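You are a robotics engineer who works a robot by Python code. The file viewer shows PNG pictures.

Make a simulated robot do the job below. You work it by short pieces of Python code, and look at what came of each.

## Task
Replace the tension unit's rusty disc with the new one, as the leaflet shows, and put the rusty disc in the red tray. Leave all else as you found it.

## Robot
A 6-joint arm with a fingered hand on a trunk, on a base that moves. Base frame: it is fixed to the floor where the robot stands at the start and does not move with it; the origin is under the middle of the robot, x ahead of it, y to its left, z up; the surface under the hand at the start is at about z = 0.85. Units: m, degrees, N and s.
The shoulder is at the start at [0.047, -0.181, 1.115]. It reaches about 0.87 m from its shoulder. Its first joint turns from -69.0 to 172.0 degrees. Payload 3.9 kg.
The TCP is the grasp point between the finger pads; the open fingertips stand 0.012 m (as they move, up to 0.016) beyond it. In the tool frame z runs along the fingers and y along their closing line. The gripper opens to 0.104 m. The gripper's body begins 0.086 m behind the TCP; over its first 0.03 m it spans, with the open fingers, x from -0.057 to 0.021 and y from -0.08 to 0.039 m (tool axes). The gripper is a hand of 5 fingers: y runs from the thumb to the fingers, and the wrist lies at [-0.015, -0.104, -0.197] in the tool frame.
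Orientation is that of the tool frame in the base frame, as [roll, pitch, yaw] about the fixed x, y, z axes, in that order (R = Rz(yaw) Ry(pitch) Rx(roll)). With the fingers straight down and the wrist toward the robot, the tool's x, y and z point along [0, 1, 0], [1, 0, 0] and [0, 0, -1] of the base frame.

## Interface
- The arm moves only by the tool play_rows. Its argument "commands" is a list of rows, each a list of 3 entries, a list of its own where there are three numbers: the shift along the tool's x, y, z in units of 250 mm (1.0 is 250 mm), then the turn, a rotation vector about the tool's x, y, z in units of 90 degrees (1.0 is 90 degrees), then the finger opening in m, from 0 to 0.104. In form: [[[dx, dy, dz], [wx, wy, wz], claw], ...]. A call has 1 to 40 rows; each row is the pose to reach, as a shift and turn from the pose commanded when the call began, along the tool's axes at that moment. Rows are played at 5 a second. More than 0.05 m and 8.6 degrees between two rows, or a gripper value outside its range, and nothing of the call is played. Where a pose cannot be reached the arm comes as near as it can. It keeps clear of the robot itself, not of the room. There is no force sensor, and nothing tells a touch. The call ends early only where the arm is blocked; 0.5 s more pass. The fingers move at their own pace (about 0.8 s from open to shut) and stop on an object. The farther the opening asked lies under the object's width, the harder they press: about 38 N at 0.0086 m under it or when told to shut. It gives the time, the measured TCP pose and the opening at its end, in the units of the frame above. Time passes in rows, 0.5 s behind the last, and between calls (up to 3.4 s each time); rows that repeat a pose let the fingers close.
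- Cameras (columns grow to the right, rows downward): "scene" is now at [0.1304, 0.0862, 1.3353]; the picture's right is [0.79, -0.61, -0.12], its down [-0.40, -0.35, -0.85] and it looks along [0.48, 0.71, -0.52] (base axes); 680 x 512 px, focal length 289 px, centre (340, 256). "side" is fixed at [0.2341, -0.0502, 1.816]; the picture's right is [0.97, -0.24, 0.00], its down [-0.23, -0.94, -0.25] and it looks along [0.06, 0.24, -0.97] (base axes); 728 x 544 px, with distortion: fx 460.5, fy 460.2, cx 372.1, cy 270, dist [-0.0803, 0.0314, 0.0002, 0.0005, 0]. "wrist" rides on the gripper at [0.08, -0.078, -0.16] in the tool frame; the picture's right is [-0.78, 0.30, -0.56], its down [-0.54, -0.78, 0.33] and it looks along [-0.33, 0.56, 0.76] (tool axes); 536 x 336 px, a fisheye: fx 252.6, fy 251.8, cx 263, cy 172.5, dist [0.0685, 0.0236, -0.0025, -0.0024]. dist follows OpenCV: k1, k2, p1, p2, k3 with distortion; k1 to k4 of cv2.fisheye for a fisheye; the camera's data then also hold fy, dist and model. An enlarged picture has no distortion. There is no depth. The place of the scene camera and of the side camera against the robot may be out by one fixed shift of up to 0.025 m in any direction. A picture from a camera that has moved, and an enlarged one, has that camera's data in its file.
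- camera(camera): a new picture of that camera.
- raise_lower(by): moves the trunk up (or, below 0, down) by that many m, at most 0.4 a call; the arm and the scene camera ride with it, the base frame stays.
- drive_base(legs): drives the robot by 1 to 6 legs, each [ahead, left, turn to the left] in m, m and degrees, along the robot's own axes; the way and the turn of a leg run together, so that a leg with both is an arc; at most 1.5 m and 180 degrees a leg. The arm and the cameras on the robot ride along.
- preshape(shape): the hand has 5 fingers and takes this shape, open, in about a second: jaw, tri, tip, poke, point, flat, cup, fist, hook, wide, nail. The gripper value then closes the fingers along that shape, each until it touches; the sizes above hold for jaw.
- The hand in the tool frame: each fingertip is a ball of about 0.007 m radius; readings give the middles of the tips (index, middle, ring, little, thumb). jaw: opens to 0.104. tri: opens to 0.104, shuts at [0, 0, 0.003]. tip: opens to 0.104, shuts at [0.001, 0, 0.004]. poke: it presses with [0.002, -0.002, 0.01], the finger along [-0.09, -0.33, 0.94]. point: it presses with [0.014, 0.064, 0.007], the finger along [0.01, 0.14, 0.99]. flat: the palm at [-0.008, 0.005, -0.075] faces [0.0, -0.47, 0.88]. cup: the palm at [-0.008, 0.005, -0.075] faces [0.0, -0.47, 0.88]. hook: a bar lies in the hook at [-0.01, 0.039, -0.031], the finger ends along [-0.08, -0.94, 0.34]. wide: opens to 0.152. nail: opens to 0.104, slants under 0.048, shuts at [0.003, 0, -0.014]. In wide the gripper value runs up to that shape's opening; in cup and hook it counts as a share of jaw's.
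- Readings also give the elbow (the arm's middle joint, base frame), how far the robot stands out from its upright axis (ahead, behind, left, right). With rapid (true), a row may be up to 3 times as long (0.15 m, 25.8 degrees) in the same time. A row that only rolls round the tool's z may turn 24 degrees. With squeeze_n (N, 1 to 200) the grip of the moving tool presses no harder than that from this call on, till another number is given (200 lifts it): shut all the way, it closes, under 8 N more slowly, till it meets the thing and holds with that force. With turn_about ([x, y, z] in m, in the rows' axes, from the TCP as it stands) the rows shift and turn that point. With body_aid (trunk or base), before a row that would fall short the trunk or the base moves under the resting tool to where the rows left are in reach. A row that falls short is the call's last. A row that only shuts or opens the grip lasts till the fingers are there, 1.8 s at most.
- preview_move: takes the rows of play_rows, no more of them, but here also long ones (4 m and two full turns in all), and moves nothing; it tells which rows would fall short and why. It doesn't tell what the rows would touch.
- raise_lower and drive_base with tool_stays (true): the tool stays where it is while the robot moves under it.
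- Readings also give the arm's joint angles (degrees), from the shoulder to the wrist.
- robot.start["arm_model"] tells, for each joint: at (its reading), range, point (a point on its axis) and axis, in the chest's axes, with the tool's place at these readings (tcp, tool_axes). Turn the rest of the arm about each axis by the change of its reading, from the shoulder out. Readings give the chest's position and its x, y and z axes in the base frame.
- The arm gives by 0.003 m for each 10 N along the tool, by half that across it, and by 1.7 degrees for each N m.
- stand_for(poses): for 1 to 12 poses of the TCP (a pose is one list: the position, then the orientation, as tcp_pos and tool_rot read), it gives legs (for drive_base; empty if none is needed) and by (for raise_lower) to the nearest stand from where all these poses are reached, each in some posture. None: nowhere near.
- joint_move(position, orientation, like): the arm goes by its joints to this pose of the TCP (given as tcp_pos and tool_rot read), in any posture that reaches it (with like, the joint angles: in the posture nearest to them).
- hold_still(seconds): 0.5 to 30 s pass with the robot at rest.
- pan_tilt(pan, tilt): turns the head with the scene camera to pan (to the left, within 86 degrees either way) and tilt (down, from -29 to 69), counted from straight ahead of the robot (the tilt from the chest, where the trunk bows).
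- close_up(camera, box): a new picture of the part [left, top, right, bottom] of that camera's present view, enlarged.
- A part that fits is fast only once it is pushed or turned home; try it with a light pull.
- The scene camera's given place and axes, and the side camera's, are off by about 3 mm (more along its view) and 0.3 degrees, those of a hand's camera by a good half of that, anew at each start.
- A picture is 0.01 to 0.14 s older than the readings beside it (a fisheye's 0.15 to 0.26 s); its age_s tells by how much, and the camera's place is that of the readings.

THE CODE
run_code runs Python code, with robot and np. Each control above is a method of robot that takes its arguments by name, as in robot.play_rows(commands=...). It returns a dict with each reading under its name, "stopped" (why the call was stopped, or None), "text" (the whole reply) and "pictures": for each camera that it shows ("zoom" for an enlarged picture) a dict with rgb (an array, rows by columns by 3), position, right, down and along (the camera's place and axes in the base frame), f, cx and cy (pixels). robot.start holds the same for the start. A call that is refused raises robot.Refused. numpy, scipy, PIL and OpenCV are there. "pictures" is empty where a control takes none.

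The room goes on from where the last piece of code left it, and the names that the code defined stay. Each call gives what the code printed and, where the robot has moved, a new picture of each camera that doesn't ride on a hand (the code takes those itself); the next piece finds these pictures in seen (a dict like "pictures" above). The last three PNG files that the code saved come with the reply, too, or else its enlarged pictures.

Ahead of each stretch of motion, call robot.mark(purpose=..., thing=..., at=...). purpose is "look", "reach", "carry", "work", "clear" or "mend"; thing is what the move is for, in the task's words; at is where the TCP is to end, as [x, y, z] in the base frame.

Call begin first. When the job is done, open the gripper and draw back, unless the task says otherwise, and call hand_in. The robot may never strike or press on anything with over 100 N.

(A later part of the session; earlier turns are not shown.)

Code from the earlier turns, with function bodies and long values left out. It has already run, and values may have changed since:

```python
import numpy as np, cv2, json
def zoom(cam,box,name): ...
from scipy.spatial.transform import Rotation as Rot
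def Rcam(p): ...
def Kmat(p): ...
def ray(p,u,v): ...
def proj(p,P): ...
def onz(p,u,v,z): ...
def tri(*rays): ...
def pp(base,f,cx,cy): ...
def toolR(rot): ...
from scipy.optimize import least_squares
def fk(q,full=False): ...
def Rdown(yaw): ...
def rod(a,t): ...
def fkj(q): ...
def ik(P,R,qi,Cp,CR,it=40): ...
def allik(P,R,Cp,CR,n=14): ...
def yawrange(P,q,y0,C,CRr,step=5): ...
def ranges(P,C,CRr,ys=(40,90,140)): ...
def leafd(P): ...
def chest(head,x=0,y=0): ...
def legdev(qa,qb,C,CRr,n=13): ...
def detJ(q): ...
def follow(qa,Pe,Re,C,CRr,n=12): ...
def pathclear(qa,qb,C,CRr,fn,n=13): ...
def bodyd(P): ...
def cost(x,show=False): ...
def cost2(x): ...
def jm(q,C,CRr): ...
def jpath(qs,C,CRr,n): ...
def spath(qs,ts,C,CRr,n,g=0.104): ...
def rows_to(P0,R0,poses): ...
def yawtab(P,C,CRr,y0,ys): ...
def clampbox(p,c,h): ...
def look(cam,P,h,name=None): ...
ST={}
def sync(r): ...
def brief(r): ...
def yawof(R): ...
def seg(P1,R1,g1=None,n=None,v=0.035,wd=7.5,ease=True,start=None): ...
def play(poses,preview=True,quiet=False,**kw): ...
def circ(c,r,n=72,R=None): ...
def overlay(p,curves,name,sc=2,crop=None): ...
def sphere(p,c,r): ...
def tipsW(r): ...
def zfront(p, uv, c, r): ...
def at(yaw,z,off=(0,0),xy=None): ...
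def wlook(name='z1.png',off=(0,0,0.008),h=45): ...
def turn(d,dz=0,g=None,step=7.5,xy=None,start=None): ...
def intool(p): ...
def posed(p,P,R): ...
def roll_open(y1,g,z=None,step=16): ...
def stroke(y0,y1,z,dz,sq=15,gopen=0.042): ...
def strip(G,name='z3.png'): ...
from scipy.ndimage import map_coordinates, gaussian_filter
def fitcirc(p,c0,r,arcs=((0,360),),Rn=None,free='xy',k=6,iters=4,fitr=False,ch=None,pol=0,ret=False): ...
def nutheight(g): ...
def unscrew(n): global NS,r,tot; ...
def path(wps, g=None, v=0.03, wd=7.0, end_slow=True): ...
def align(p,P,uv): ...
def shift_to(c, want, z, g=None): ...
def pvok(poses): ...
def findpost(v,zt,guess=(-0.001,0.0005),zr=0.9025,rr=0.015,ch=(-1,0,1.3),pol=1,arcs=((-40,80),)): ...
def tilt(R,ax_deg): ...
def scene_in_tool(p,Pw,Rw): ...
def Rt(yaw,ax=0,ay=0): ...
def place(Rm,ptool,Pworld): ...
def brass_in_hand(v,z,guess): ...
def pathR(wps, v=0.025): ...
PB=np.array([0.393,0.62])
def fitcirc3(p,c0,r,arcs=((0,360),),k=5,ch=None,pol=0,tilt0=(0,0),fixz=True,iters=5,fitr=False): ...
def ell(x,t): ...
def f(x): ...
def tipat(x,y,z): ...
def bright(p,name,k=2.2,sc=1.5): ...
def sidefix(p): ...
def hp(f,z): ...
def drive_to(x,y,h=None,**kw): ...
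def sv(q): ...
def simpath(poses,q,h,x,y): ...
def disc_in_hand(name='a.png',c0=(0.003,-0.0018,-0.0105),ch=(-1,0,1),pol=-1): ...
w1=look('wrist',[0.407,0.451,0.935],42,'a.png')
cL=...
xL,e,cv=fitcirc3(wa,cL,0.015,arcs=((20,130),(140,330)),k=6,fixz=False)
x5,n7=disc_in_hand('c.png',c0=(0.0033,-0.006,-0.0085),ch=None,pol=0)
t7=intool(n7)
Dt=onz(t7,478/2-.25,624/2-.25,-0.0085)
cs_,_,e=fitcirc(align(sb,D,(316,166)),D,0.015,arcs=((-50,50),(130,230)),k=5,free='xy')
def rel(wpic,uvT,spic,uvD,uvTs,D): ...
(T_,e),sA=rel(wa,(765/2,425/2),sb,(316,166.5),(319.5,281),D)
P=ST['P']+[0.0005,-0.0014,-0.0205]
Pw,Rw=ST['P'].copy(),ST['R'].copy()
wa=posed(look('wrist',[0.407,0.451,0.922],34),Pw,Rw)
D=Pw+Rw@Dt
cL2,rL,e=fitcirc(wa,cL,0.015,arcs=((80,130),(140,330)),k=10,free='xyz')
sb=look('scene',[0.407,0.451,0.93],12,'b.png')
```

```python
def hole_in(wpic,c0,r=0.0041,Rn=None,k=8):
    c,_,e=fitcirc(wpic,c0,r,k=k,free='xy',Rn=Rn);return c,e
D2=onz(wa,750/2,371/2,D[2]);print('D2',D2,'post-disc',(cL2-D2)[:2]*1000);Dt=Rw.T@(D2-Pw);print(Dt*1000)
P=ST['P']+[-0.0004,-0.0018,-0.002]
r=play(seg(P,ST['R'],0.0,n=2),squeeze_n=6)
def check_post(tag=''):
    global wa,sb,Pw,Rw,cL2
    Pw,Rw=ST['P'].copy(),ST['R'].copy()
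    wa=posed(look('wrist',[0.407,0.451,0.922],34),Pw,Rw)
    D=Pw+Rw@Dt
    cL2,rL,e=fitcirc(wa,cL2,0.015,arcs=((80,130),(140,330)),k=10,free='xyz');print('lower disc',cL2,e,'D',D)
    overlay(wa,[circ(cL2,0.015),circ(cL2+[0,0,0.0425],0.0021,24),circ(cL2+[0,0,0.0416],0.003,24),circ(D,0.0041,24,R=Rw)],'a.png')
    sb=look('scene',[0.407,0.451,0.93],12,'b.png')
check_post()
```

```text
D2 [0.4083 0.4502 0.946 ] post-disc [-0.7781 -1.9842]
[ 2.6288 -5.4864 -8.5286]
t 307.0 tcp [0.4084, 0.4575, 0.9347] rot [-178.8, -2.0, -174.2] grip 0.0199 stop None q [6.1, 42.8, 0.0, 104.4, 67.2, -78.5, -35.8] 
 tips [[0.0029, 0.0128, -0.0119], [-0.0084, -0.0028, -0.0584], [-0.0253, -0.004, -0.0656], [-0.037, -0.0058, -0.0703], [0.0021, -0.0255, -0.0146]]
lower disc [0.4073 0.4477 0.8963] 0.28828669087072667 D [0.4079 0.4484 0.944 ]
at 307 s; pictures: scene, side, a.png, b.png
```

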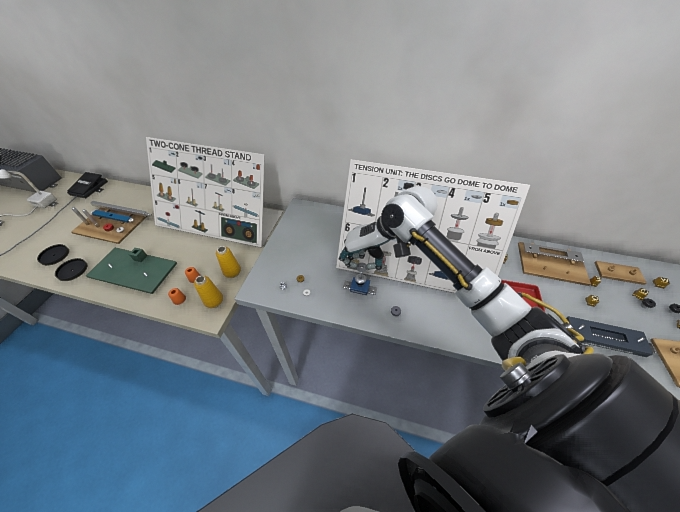

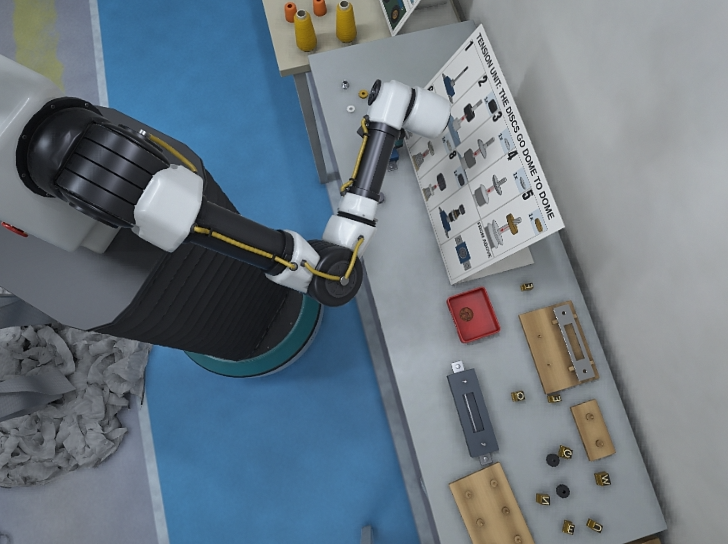

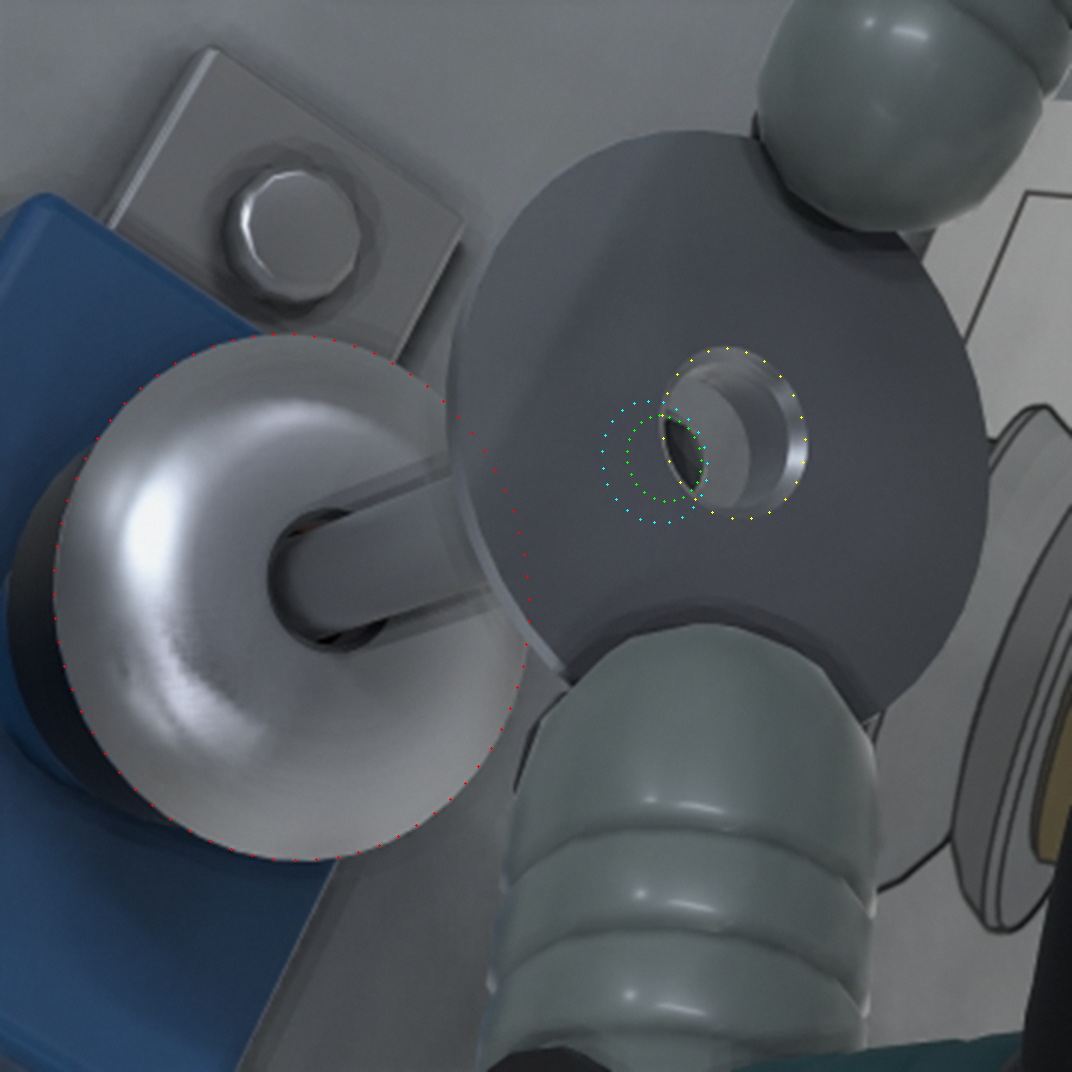

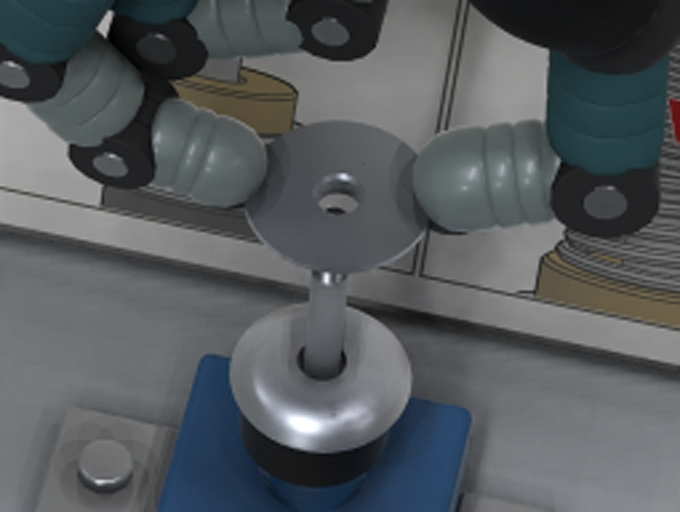

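```python
P=ST['P']+[0,0,-0.008]
r=play(seg(P,ST['R'],0.0,n=6),squeeze_n=6)
check_post()
```

```text
t 308.5 tcp [0.4103, 0.4564, 0.9272] rot [-178.8, -2.0, -174.3] grip 0.0195 stop None q [6.1, 41.8, 0.0, 103.3, 66.5, -78.2, -36.9] 
 tips [[0.003, 0.0119, -0.0135], [-0.0084, -0.0028, -0.0584], [-0.0253, -0.004, -0.0656], [-0.037, -0.0058, -0.0703], [0.0009, -0.0254, -0.014]]
lower disc [0.4071 0.4472 0.896 ] 0.30579713192997016 D [0.4079 0.4484 0.936 ]
at 309 s; pictures: scene, side, a.png, b.png
```

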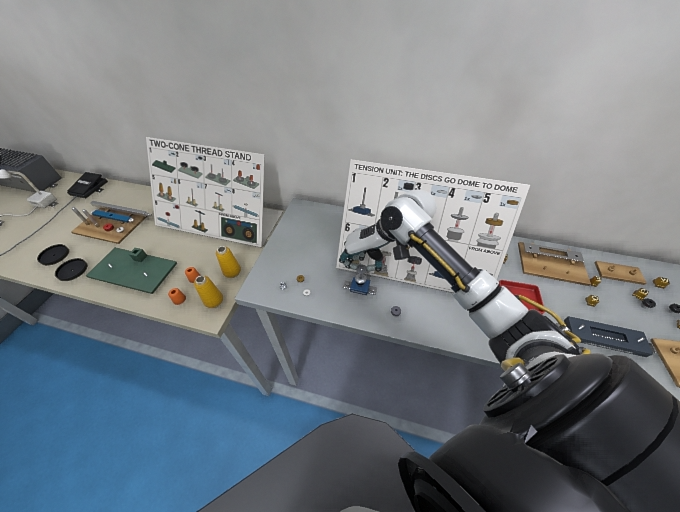

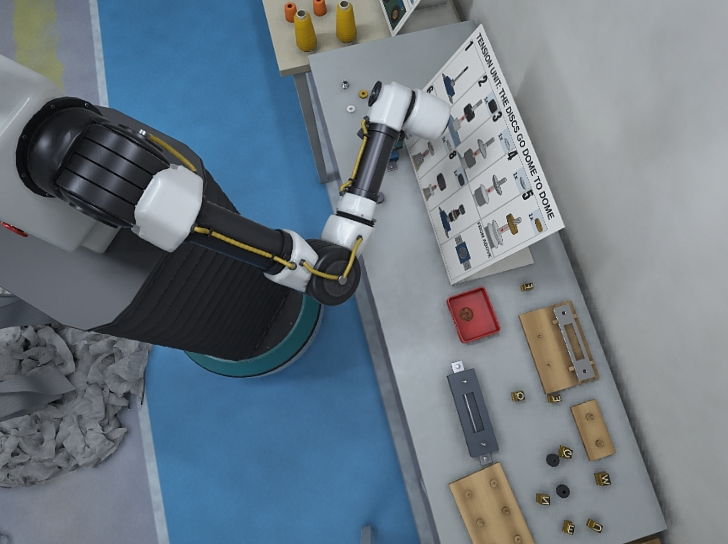

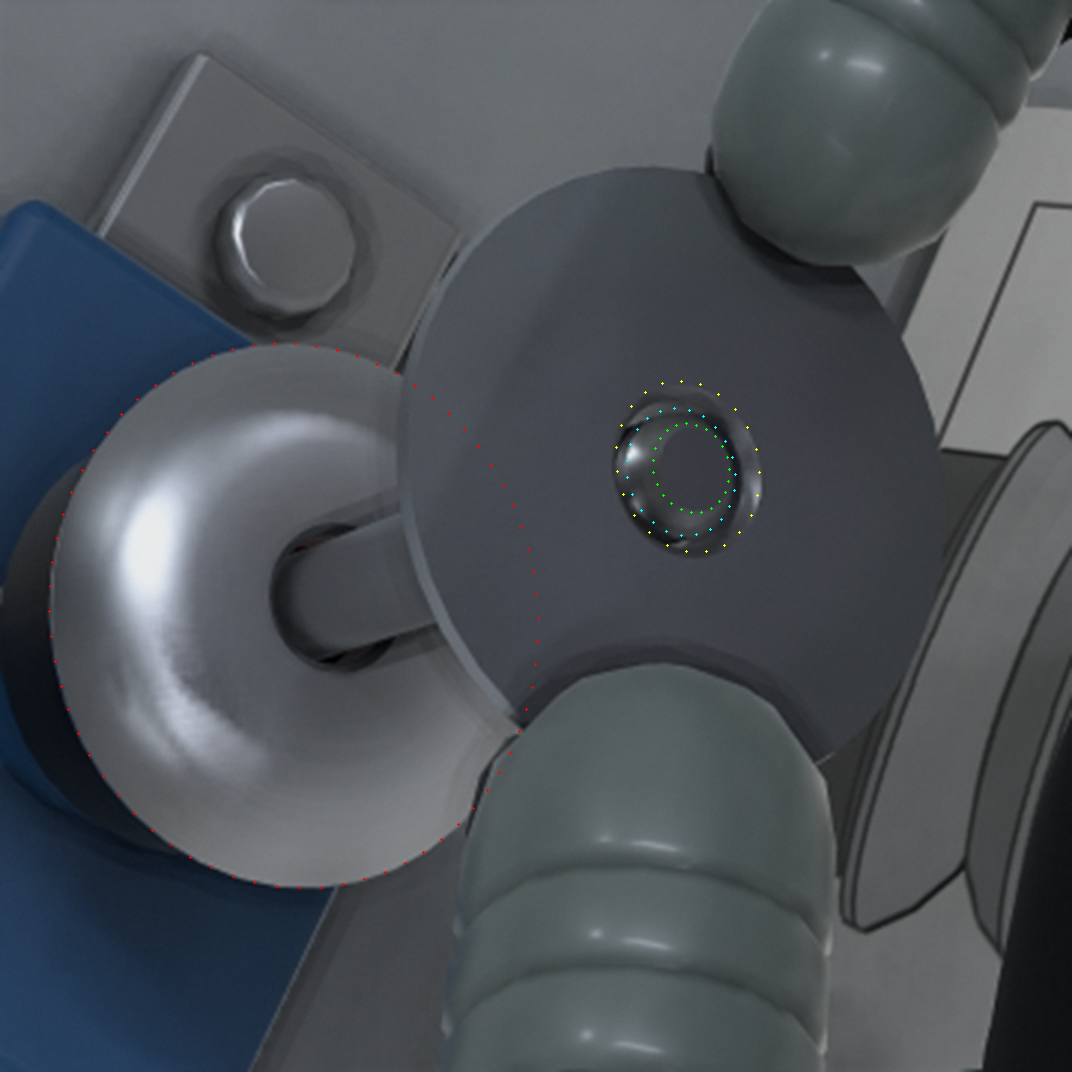

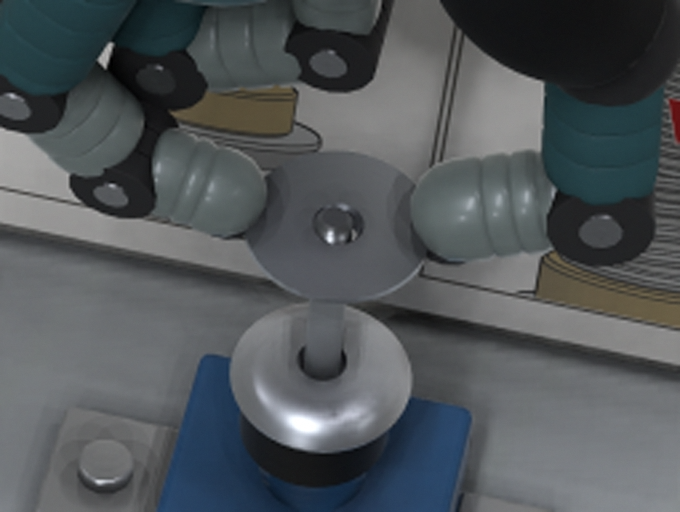

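```python
P=ST['P']+[0,0,-0.0318]
r=play(seg(P,ST['R'],0.0,n=9),squeeze_n=6)
wa=look('wrist',[0.407,0.451,0.912],40,'a.png')
sb=look('scene',[0.407,0.451,0.915],12,'b.png')
```

```text
t 310.6 tcp [0.4098, 0.4579, 0.8949] rot [-178.8, -2.0, -174.3] grip 0.0199 stop None q [5.9, 38.1, 0.0, 99.1, 63.8, -77.0, -41.2] 
 tips [[0.003, 0.0119, -0.0135], [-0.0084, -0.0028, -0.0584], [-0.0253, -0.004, -0.0656], [-0.037, -0.0058, -0.0703], [0.0009, -0.0254, -0.014]]
at 311 s; pictures: scene, side, a.png, b.png
```

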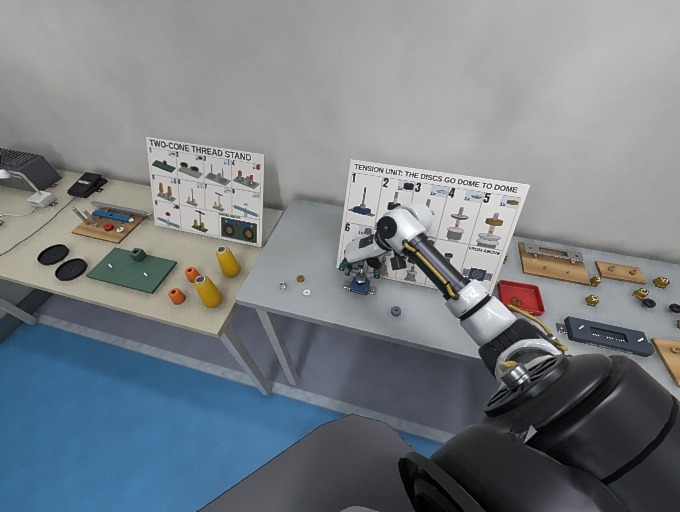

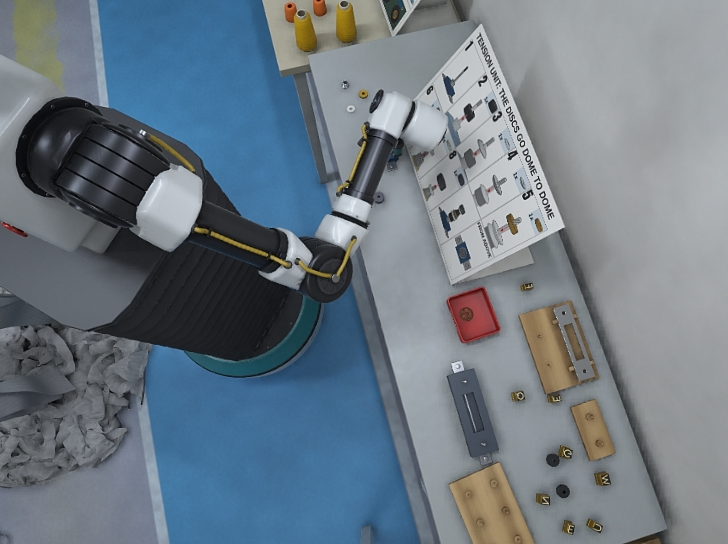

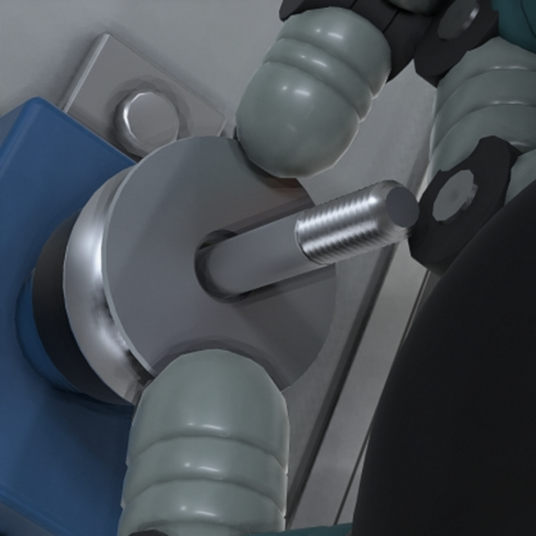

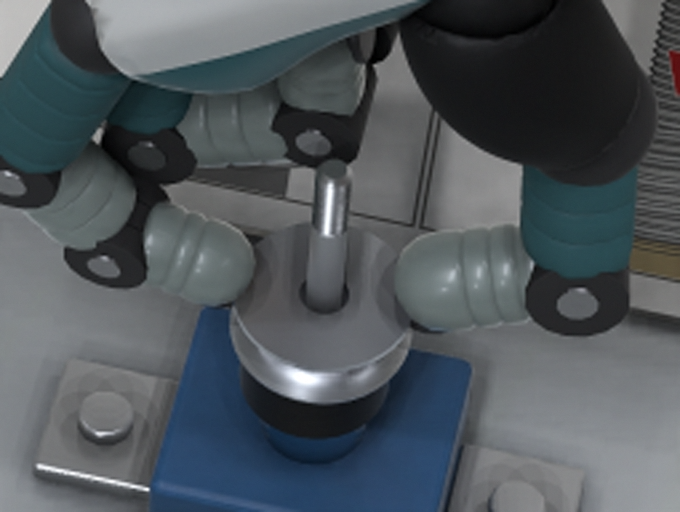

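```python
robot.mark(purpose='clear',thing='new disc',at=[0.411,0.452,0.95])
P0,R0=ST['P'].copy(),ST['R']
sd_=look('side',[0.392,0.62,0.8555],14,None)
cb_,_,e=fitcirc(sd_,[0.392,0.62,0.8555],0.011,ch=(1,0,-1),pol=-1,k=25,free='xy');print('brass side',cb_,e,PB)
play([(P0,R0,0.043)],quiet=True)
P1=P0+[0.001,-0.002,0.006];P2=P0+[0.001,-0.002,0.050]
r=play(pathR([(P1,R0,0.043),(P2,R0,0.043)],v=0.02),quiet=True)
robot.mark(purpose='reach',thing='brass washer',at=[0.395,0.621,0.843])
Rb_=Rdown(186);Pb_=place(Rb_,(0.003,-0.001,0),[0.392,0.620,0.868])
r=play(pathR([(P2+[-0.003,0.04,0.012],Rt(186,0.7,1.4),0.04),(Pb_+[0,-0.015,0.035],Rb_,0.036),(Pb_,Rb_,0.035)],v=0.035))
Pw,Rw=ST['P'].copy(),ST['R'].copy()
wb_=posed(look('wrist',[0.392,0.62,0.8555],32),Pw,Rw)
c0=np.array([0.392,0.62,0.8555])
cb2,_,e=fitcirc(wb_,c0,0.011,ch=(1,0,-1),pol=-1,k=25,free='xy',arcs=((-30,110),));print(cb2,e)
overlay(wb_,[circ(cb2,0.011),circ(cb2,0.0041,24),circ(cb2-[0,0,0.005],0.011)],'a.png')
sb=look('scene',[0.407,0.451,0.91],12,'b.png')
```

```text
brass side [0.3906 0.6221 0.8555] 0.5243315534289446 [0.393 0.62 ]
t 316.1 tcp [0.3948, 0.6239, 0.8671] rot [-179.9, 0.0, -174.2] grip 0.0352 stop None q [25.9, 9.7, 0.0, 77.8, 36.7, -79.2, -49.0] 
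 tips [[0.0028, 0.0239, -0.0143], [-0.0095, -0.0041, -0.0475], [-0.0249, -0.0074, -0.0537], [-0.0363, -0.009, -0.0612], [0.0021, -0.0251, -0.0161]]
[0.3891 0.617  0.8555] 0.0140647389565304
at 316 s; pictures: scene, side, a.png, b.png
```

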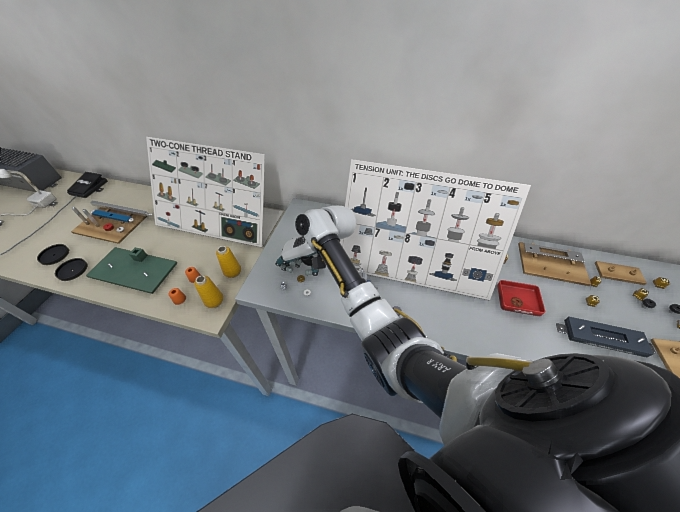

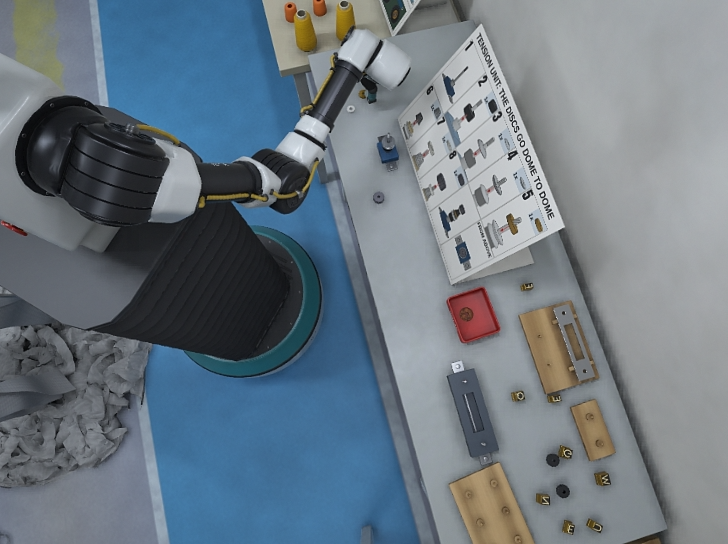

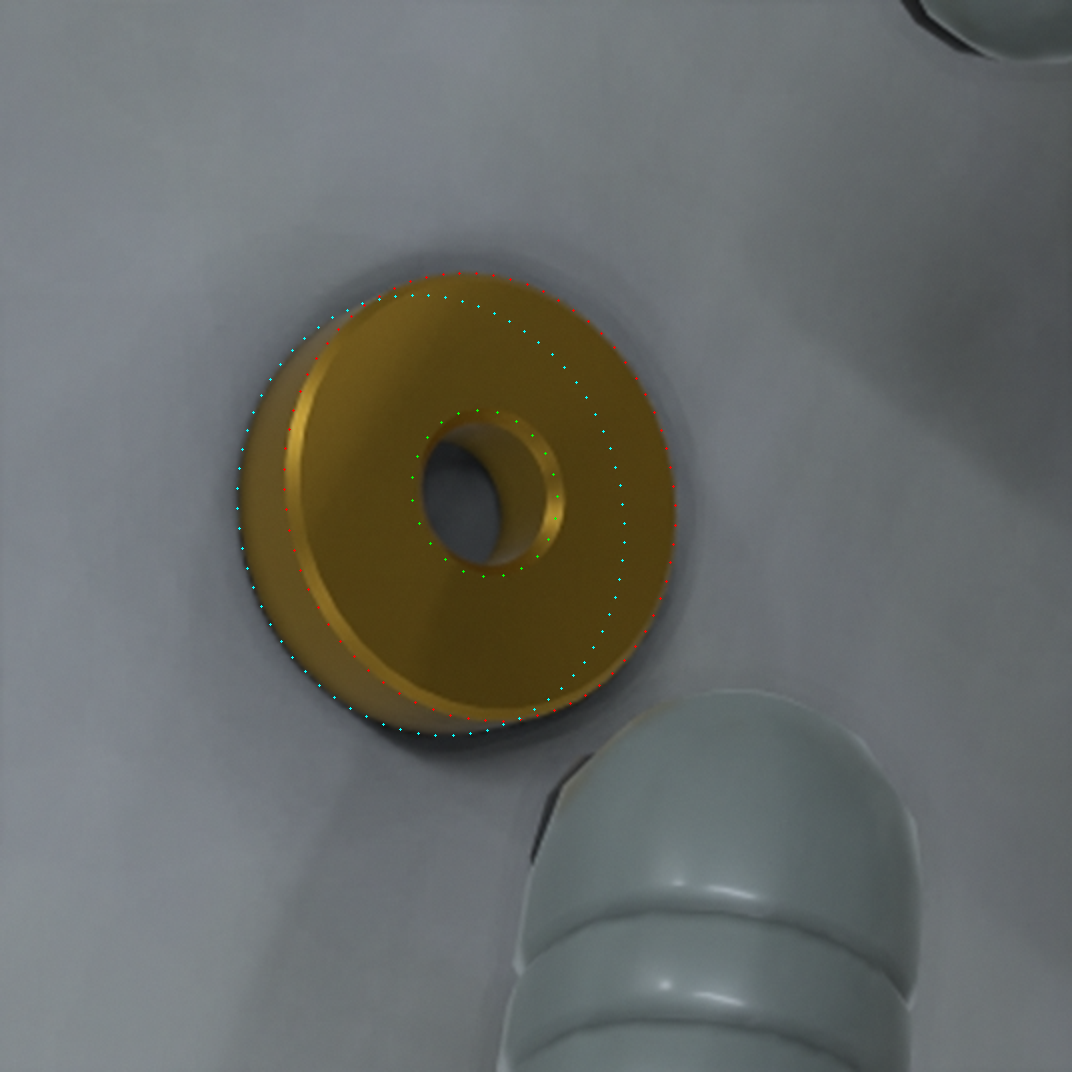

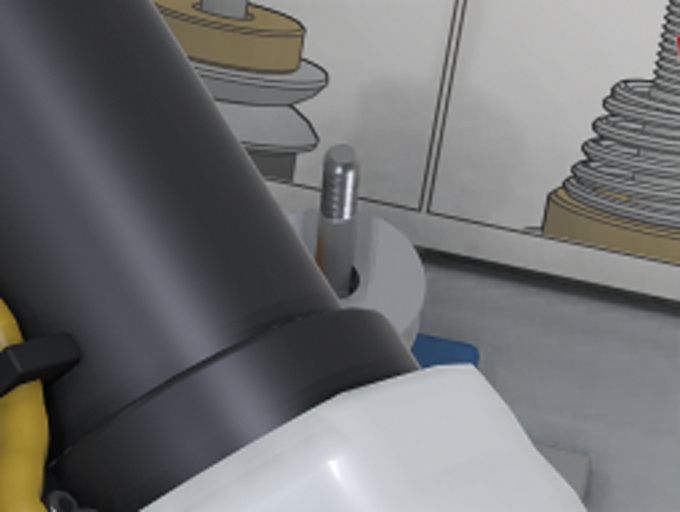

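```python
Pg=place(Rb_,(0.003,-0.0015,0),[0.3893,0.6172,0.8445]);print(Pg)
Pm=Pg.copy();Pm[2]=0.856
r=play(pathR([(Pm,Rb_,0.035),(Pg,Rb_,0.035)],v=0.012))
def brass_tool(name='a.png',c0=(0.003,-0.0015,-0.0105)):
    n_=wlook(None,off=(0.002,0,-0.01),h=34);t_=intool(n_)
    c,_,e=fitcirc(t_,c0,0.011,ch=(1,0,-1),pol=-1,k=20,free='xy',arcs=((130,225),))
    c,_,e=fitcirc(t_,c,0.011,ch=(1,0,-1),pol=-1,k=6,free='xy',arcs=((130,225),))
    print('brass',c*1000,e)
    overlay(t_,[circ(c,0.011),circ(c-[0,0,0.0006],0.0041,24),circ(c+[0,0,0.004],0.011)],name);return c,n_
cbt,nb=brass_tool()
```

```text
[0.3921 0.619  0.8445]
t 317.5 tcp [0.3929, 0.6227, 0.8438] rot [-179.9, 0.0, -174.2] grip 0.0352 stop None q [25.2, 9.3, 0.0, 74.6, 36.8, -75.9, -51.2] 
 tips [[0.0028, 0.0239, -0.0143], [-0.0095, -0.0041, -0.0475], [-0.0249, -0.0074, -0.0537], [-0.0363, -0.009, -0.0612], [0.0021, -0.0251, -0.0161]]
brass [  2.6702  -2.5226 -10.5   ] 0.4689913017932241
at 317 s; pictures: scene, side, a.png
```

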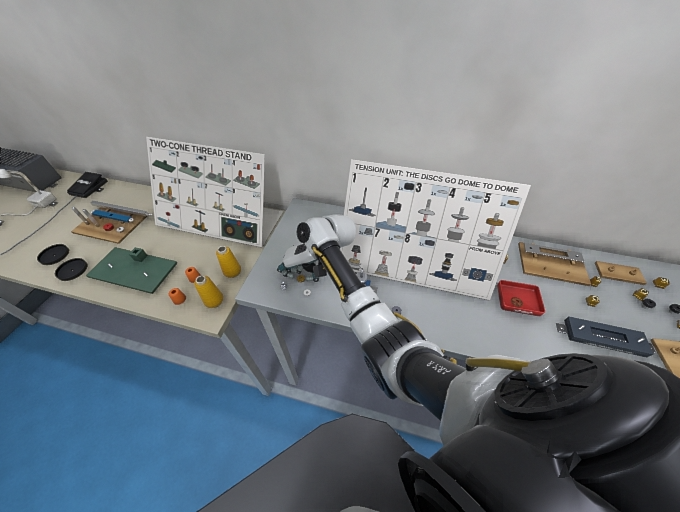

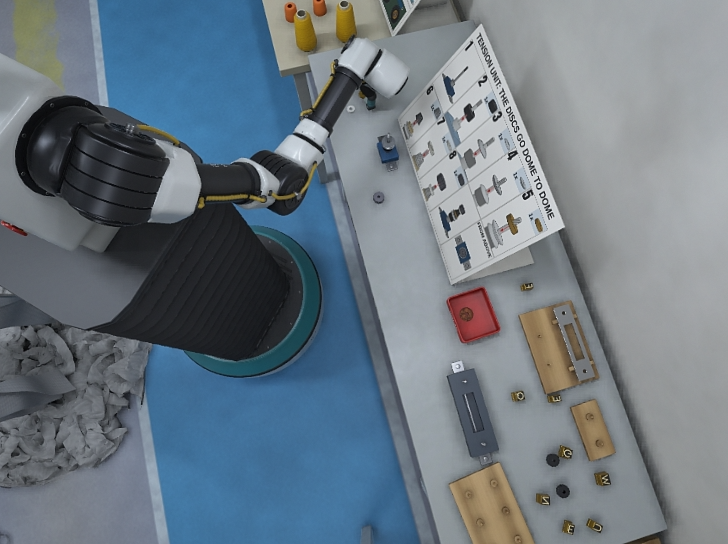

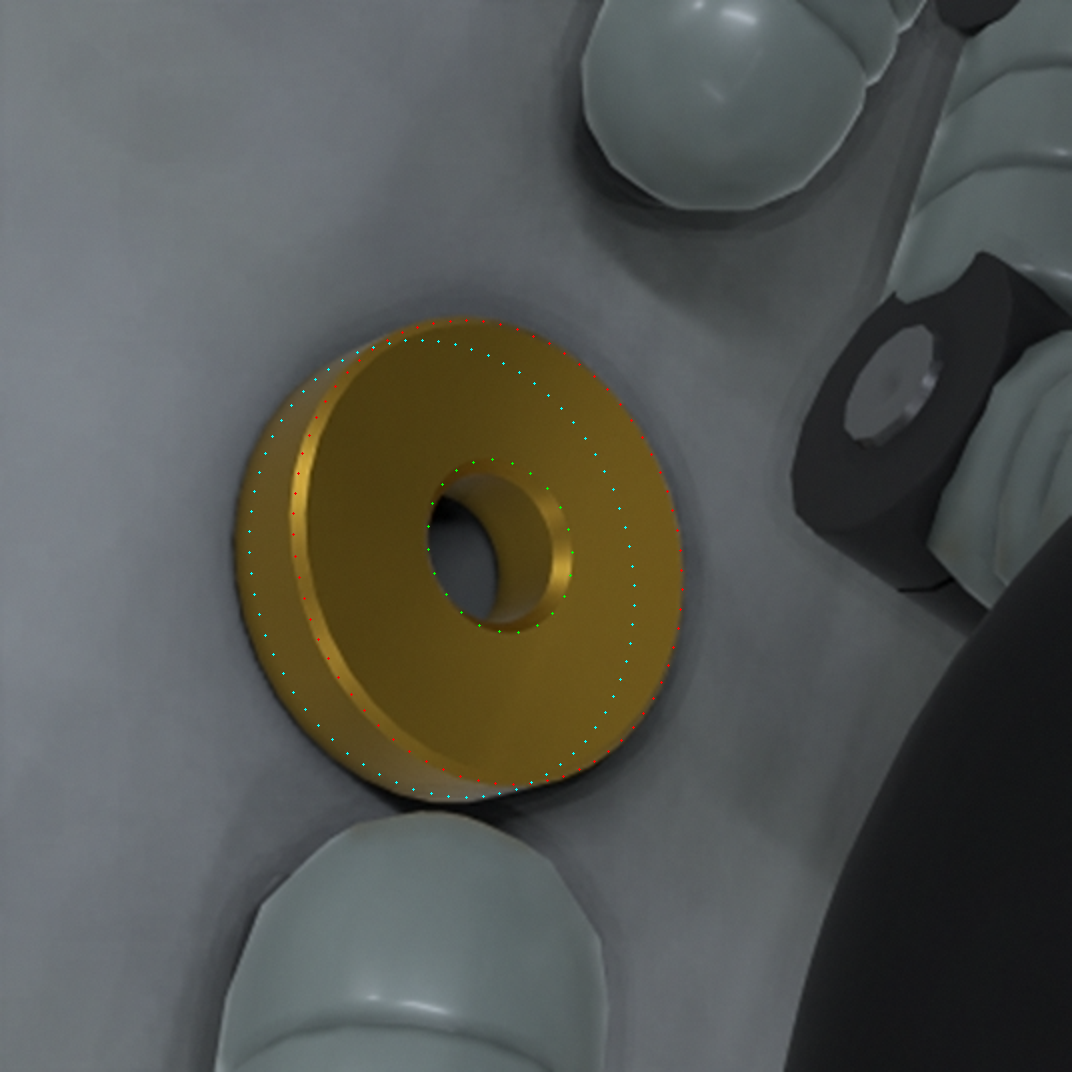

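```python
P,R=ST['P'].copy(),ST['R']
r=play([(P,R,0.0)]*7,squeeze_n=5)
robot.mark(purpose='carry',thing='brass washer',at=[0.410,0.452,0.898])
r=play(seg(P+[0,0,0.012],R,0.0,n=4),squeeze_n=5)
n_=wlook('b.png',off=(0.002,0,-0.01),h=34)
```

```text
t 319.7 tcp [0.3926, 0.6217, 0.8453] rot [-179.9, 0.1, -174.2] grip 0.0149 stop None q [25.2, 9.4, 0.0, 74.7, 36.8, -76.1, -51.1] 
 tips [[0.0029, 0.0135, -0.0134], [-0.0079, -0.0041, -0.0568], [-0.0256, -0.0056, -0.0628], [-0.0366, -0.0056, -0.0687], [0.003, -0.0173, -0.0152]]
t 320.9 tcp [0.3932, 0.621, 0.8534] rot [-179.9, 0.1, -174.2] grip 0.0142 stop None q [25.2, 9.5, 0.0, 76.4, 36.7, -77.4, -50.1] 
 tips [[0.0029, 0.0135, -0.0134], [-0.0079, -0.0041, -0.0568], [-0.0256, -0.0056, -0.0628], [-0.0366, -0.0056, -0.0687], [0.003, -0.0173, -0.0152]]
at 321 s; pictures: scene, side, b.png
```

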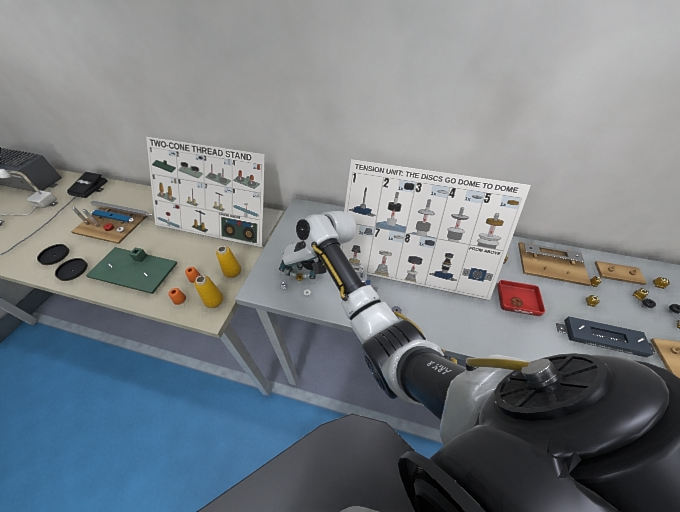

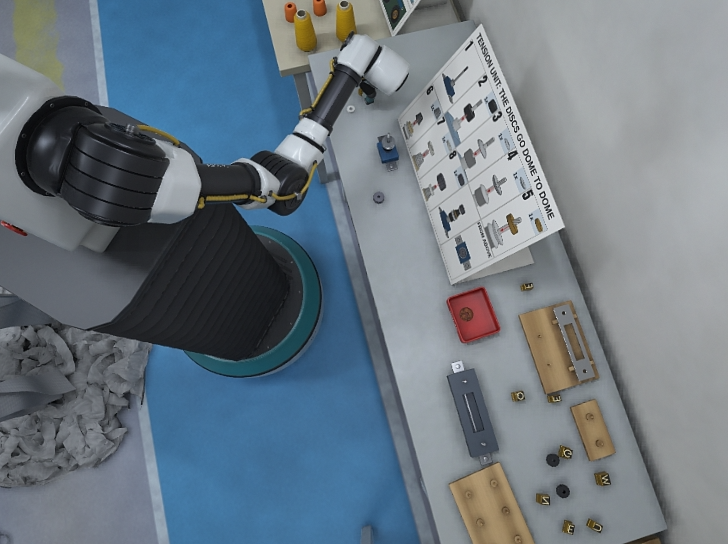

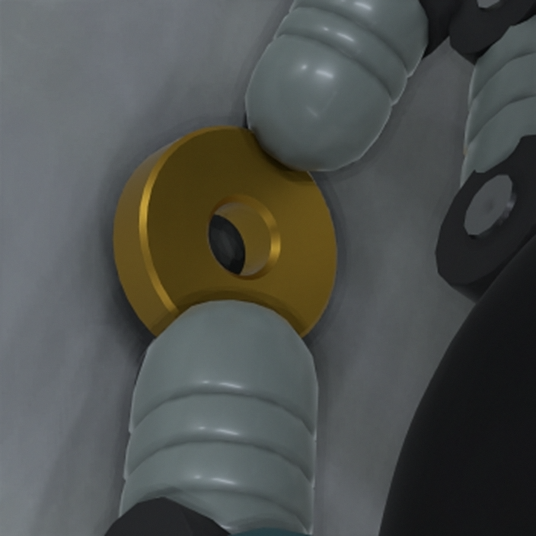

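```python
def fitmodel(p,x0,rings,k=8,iters=5,free=(0,1,2,3,4),verbose=True):
    # rings: (radius, dz along own axis [mm], arcs, channel or None, polarity); x = centre mm, tilt x,y deg
    img=p['rgb'].astype(float);x=np.array(x0,float);free=list(free)
    def pts(x,rg,t,sc=1):
        Rn_=Rot.from_euler('xy',x[3:5],degrees=True).as_matrix()
        return (x[:3]+np.c_[sc*rg[0]*np.cos(t),sc*rg[0]*np.sin(t),rg[1]+0*t]@Rn_.T)/1000
    ths=[np.radians(np.concatenate([np.arange(a,b,3.) for a,b in rg[2]])) for rg in rings]
    chs=[[gaussian_filter(img[...,i],1.0) for i in range(3)] if rg[3] is None else [gaussian_filter(img@np.array(rg[3],float),1.0)] for rg in rings]
    for it in range(iters):
        TG=[];NN=[]
        for rg,th,chans in zip(rings,ths,chs):
            uv=proj(p,pts(x,rg,th));tn=proj(p,pts(x,rg,th+.01))-uv;nn=np.c_[tn[:,1],-tn[:,0]];nn/=np.linalg.norm(nn,axis=1)[:,None]
            nn*=np.sign(((proj(p,pts(x,rg,th,1.05))-uv)*nn).sum(1))[:,None]
            kk=k if it<2 else 3;s_=np.arange(-kk,kk+.01,.25);P_=uv[:,None]+s_[None,:,None]*nn[:,None]
            gs=[np.gradient(map_coordinates(c_,[P_[...,1],P_[...,0]],order=1,mode='nearest'),axis=1) for c_ in chans]
            g=np.sqrt(sum(a*a for a in gs)) if rg[4]==0 else rg[4]*sum(gs)
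            TG.append(P_[np.arange(len(th)),g.argmax(1)]);NN.append(nn)
        def f(d):
            y=x.copy();y[free]+=d
            return np.concatenate([((proj(p,pts(y,rg,th))-tg)*nn).sum(1) for rg,th,tg,nn in zip(rings,ths,TG,NN)])
        s=least_squares(f,np.zeros(len(free)),loss='cauchy',f_scale=0.6);x[free]+=s.x
    return x,round(float(np.median(np.abs(s.fun))),2),[pts(x,rg,np.linspace(0,2*np.pi,60)) for rg in rings]
BR=[(11,0.6,((135,235),),(1,0,-1),-1),(11,4.6,((-60,35),),(1,0,-1),-1),(10.3,0,((-60,35),),(1,1,0),1),(4.1,0,((100,200),),(1,1,0),-1)]
t0_=intool(nb);x,e,cv=fitmodel(t0_,[3.2,-3,-12,0,0],BR);print('on table',x.round(2),e);overlay(t0_,cv,'b.png')
t_=intool(n_);c0=onz(t_,244,238,-0.0105)
x,e,cv=fitmodel(t_,np.r_[c0*1000,0,0],BR);print('in hand',x.round(2),e);overlay(t_,cv,'a.png');XB=x
```

```text
on table [  4.73  -4.32 -14.63  -0.53   0.53] 0.34
in hand [  5.59  -2.63 -13.99   0.16  -0.89] 0.26
at 321 s; pictures: b.png, a.png
```

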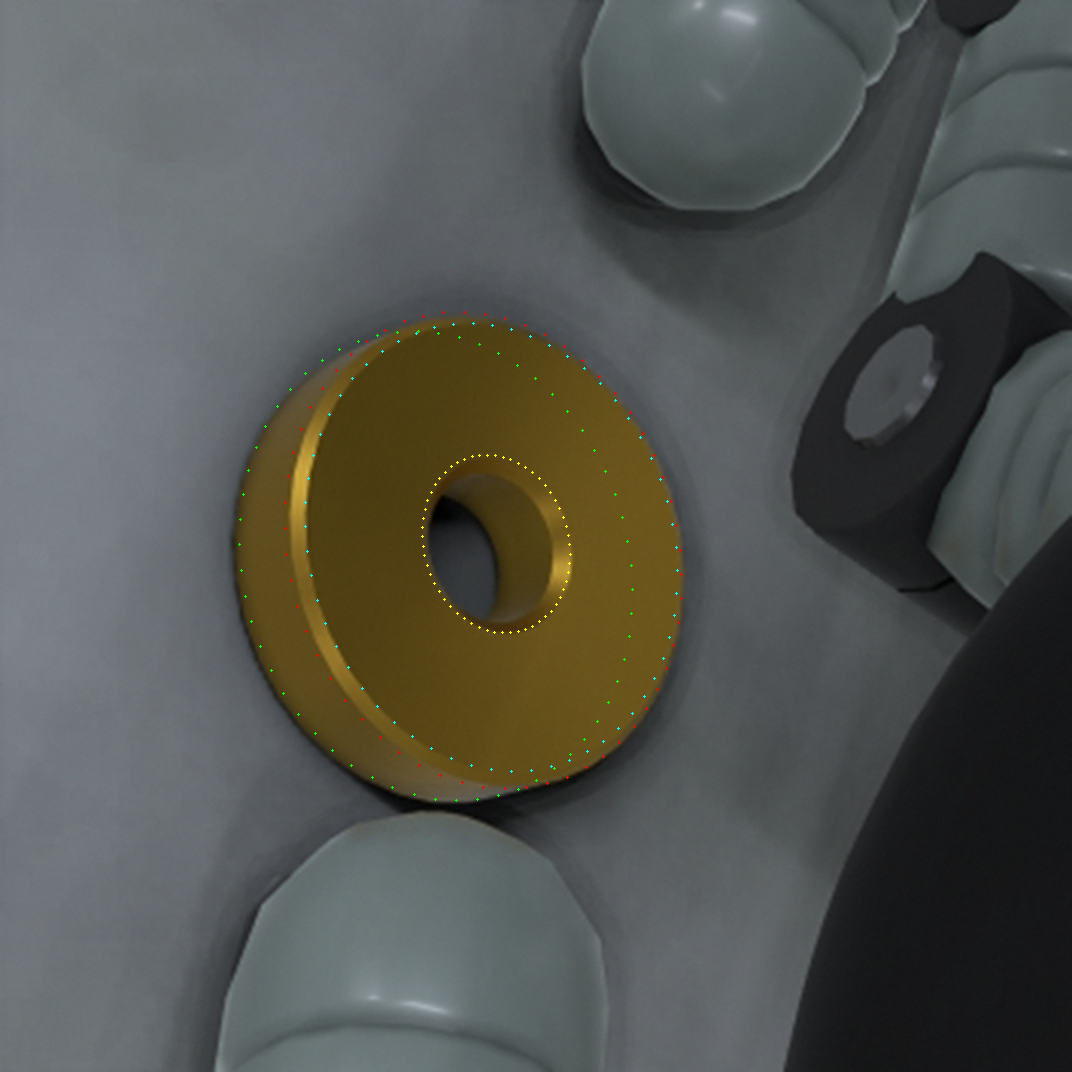

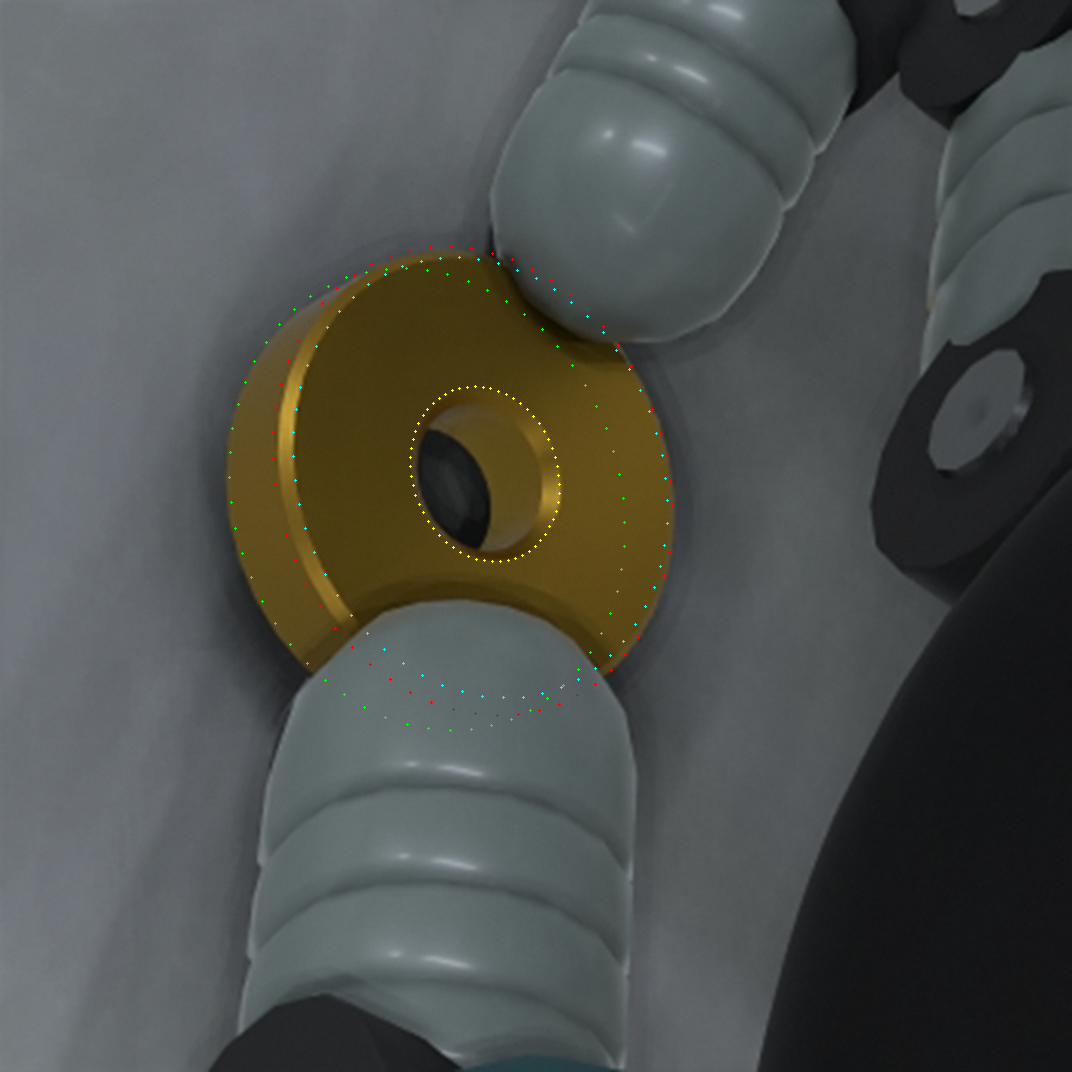

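```python
Bt=onz(t_,244,238,-0.0113);print(Bt*1000)
POST=np.array([0.4079,0.4487,0.938])
Rn=Rt(186,0,2.0)
Ph=place(Rn,Bt,POST+[0,0,0.005+0.0035]);print(Ph)
P0=ST['P'].copy()
po=pathR([(P0+[0.001,-0.008,0.035],Rt(186,0,0.4),0.0),(Ph+[-0.004,0.07,0.012],Rt(186,0,1.4),0.0),(Ph+[0,0.006,0.019],Rn,0.0),(Ph+[0,0,0.008],Rn,0.0),(Ph,Rn,0.0)],v=0.028)
r=play(po,squeeze_n=5)
Pw,Rw=ST['P'].copy(),ST['R'].copy()
wa=posed(look('wrist',[0.407,0.451,0.926],36),Pw,Rw)
D=Pw+Rw@Bt
cU,_,e=fitcirc(wa,POST-[0,0,0.034],0.015,arcs=((90,320),),k=14,free='xyz');print('upper disc',cU,e,'D',D)
overlay(wa,[circ(cU,0.015),circ(cU+[0,0,0.034],0.0021,24),circ(cU,0.0041,24),circ(D,0.0041,24,R=Rw)],'a.png')
sb=look('scene',[0.407,0.451,0.93],12,'b.png')
```

```text
[  4.0395  -1.2993 -11.3   ]
[0.4114 0.4504 0.9351]
t 324.1 tcp [0.4108, 0.454, 0.9361] rot [-179.8, -2.0, -174.0] grip 0.0142 stop None q [5.3, 44.4, 0.0, 104.2, 69.5, -76.6, -36.6] 
 tips [[0.0029, 0.0135, -0.0134], [-0.0079, -0.0041, -0.0568], [-0.0252, -0.0055, -0.0635], [-0.0366, -0.0056, -0.0687], [0.003, -0.0173, -0.0152]]
upper disc [0.4071 0.4469 0.904 ] 0.26650998870106213 D [0.4079 0.4487 0.9465]
at 324 s; pictures: scene, side, a.png, b.png
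```

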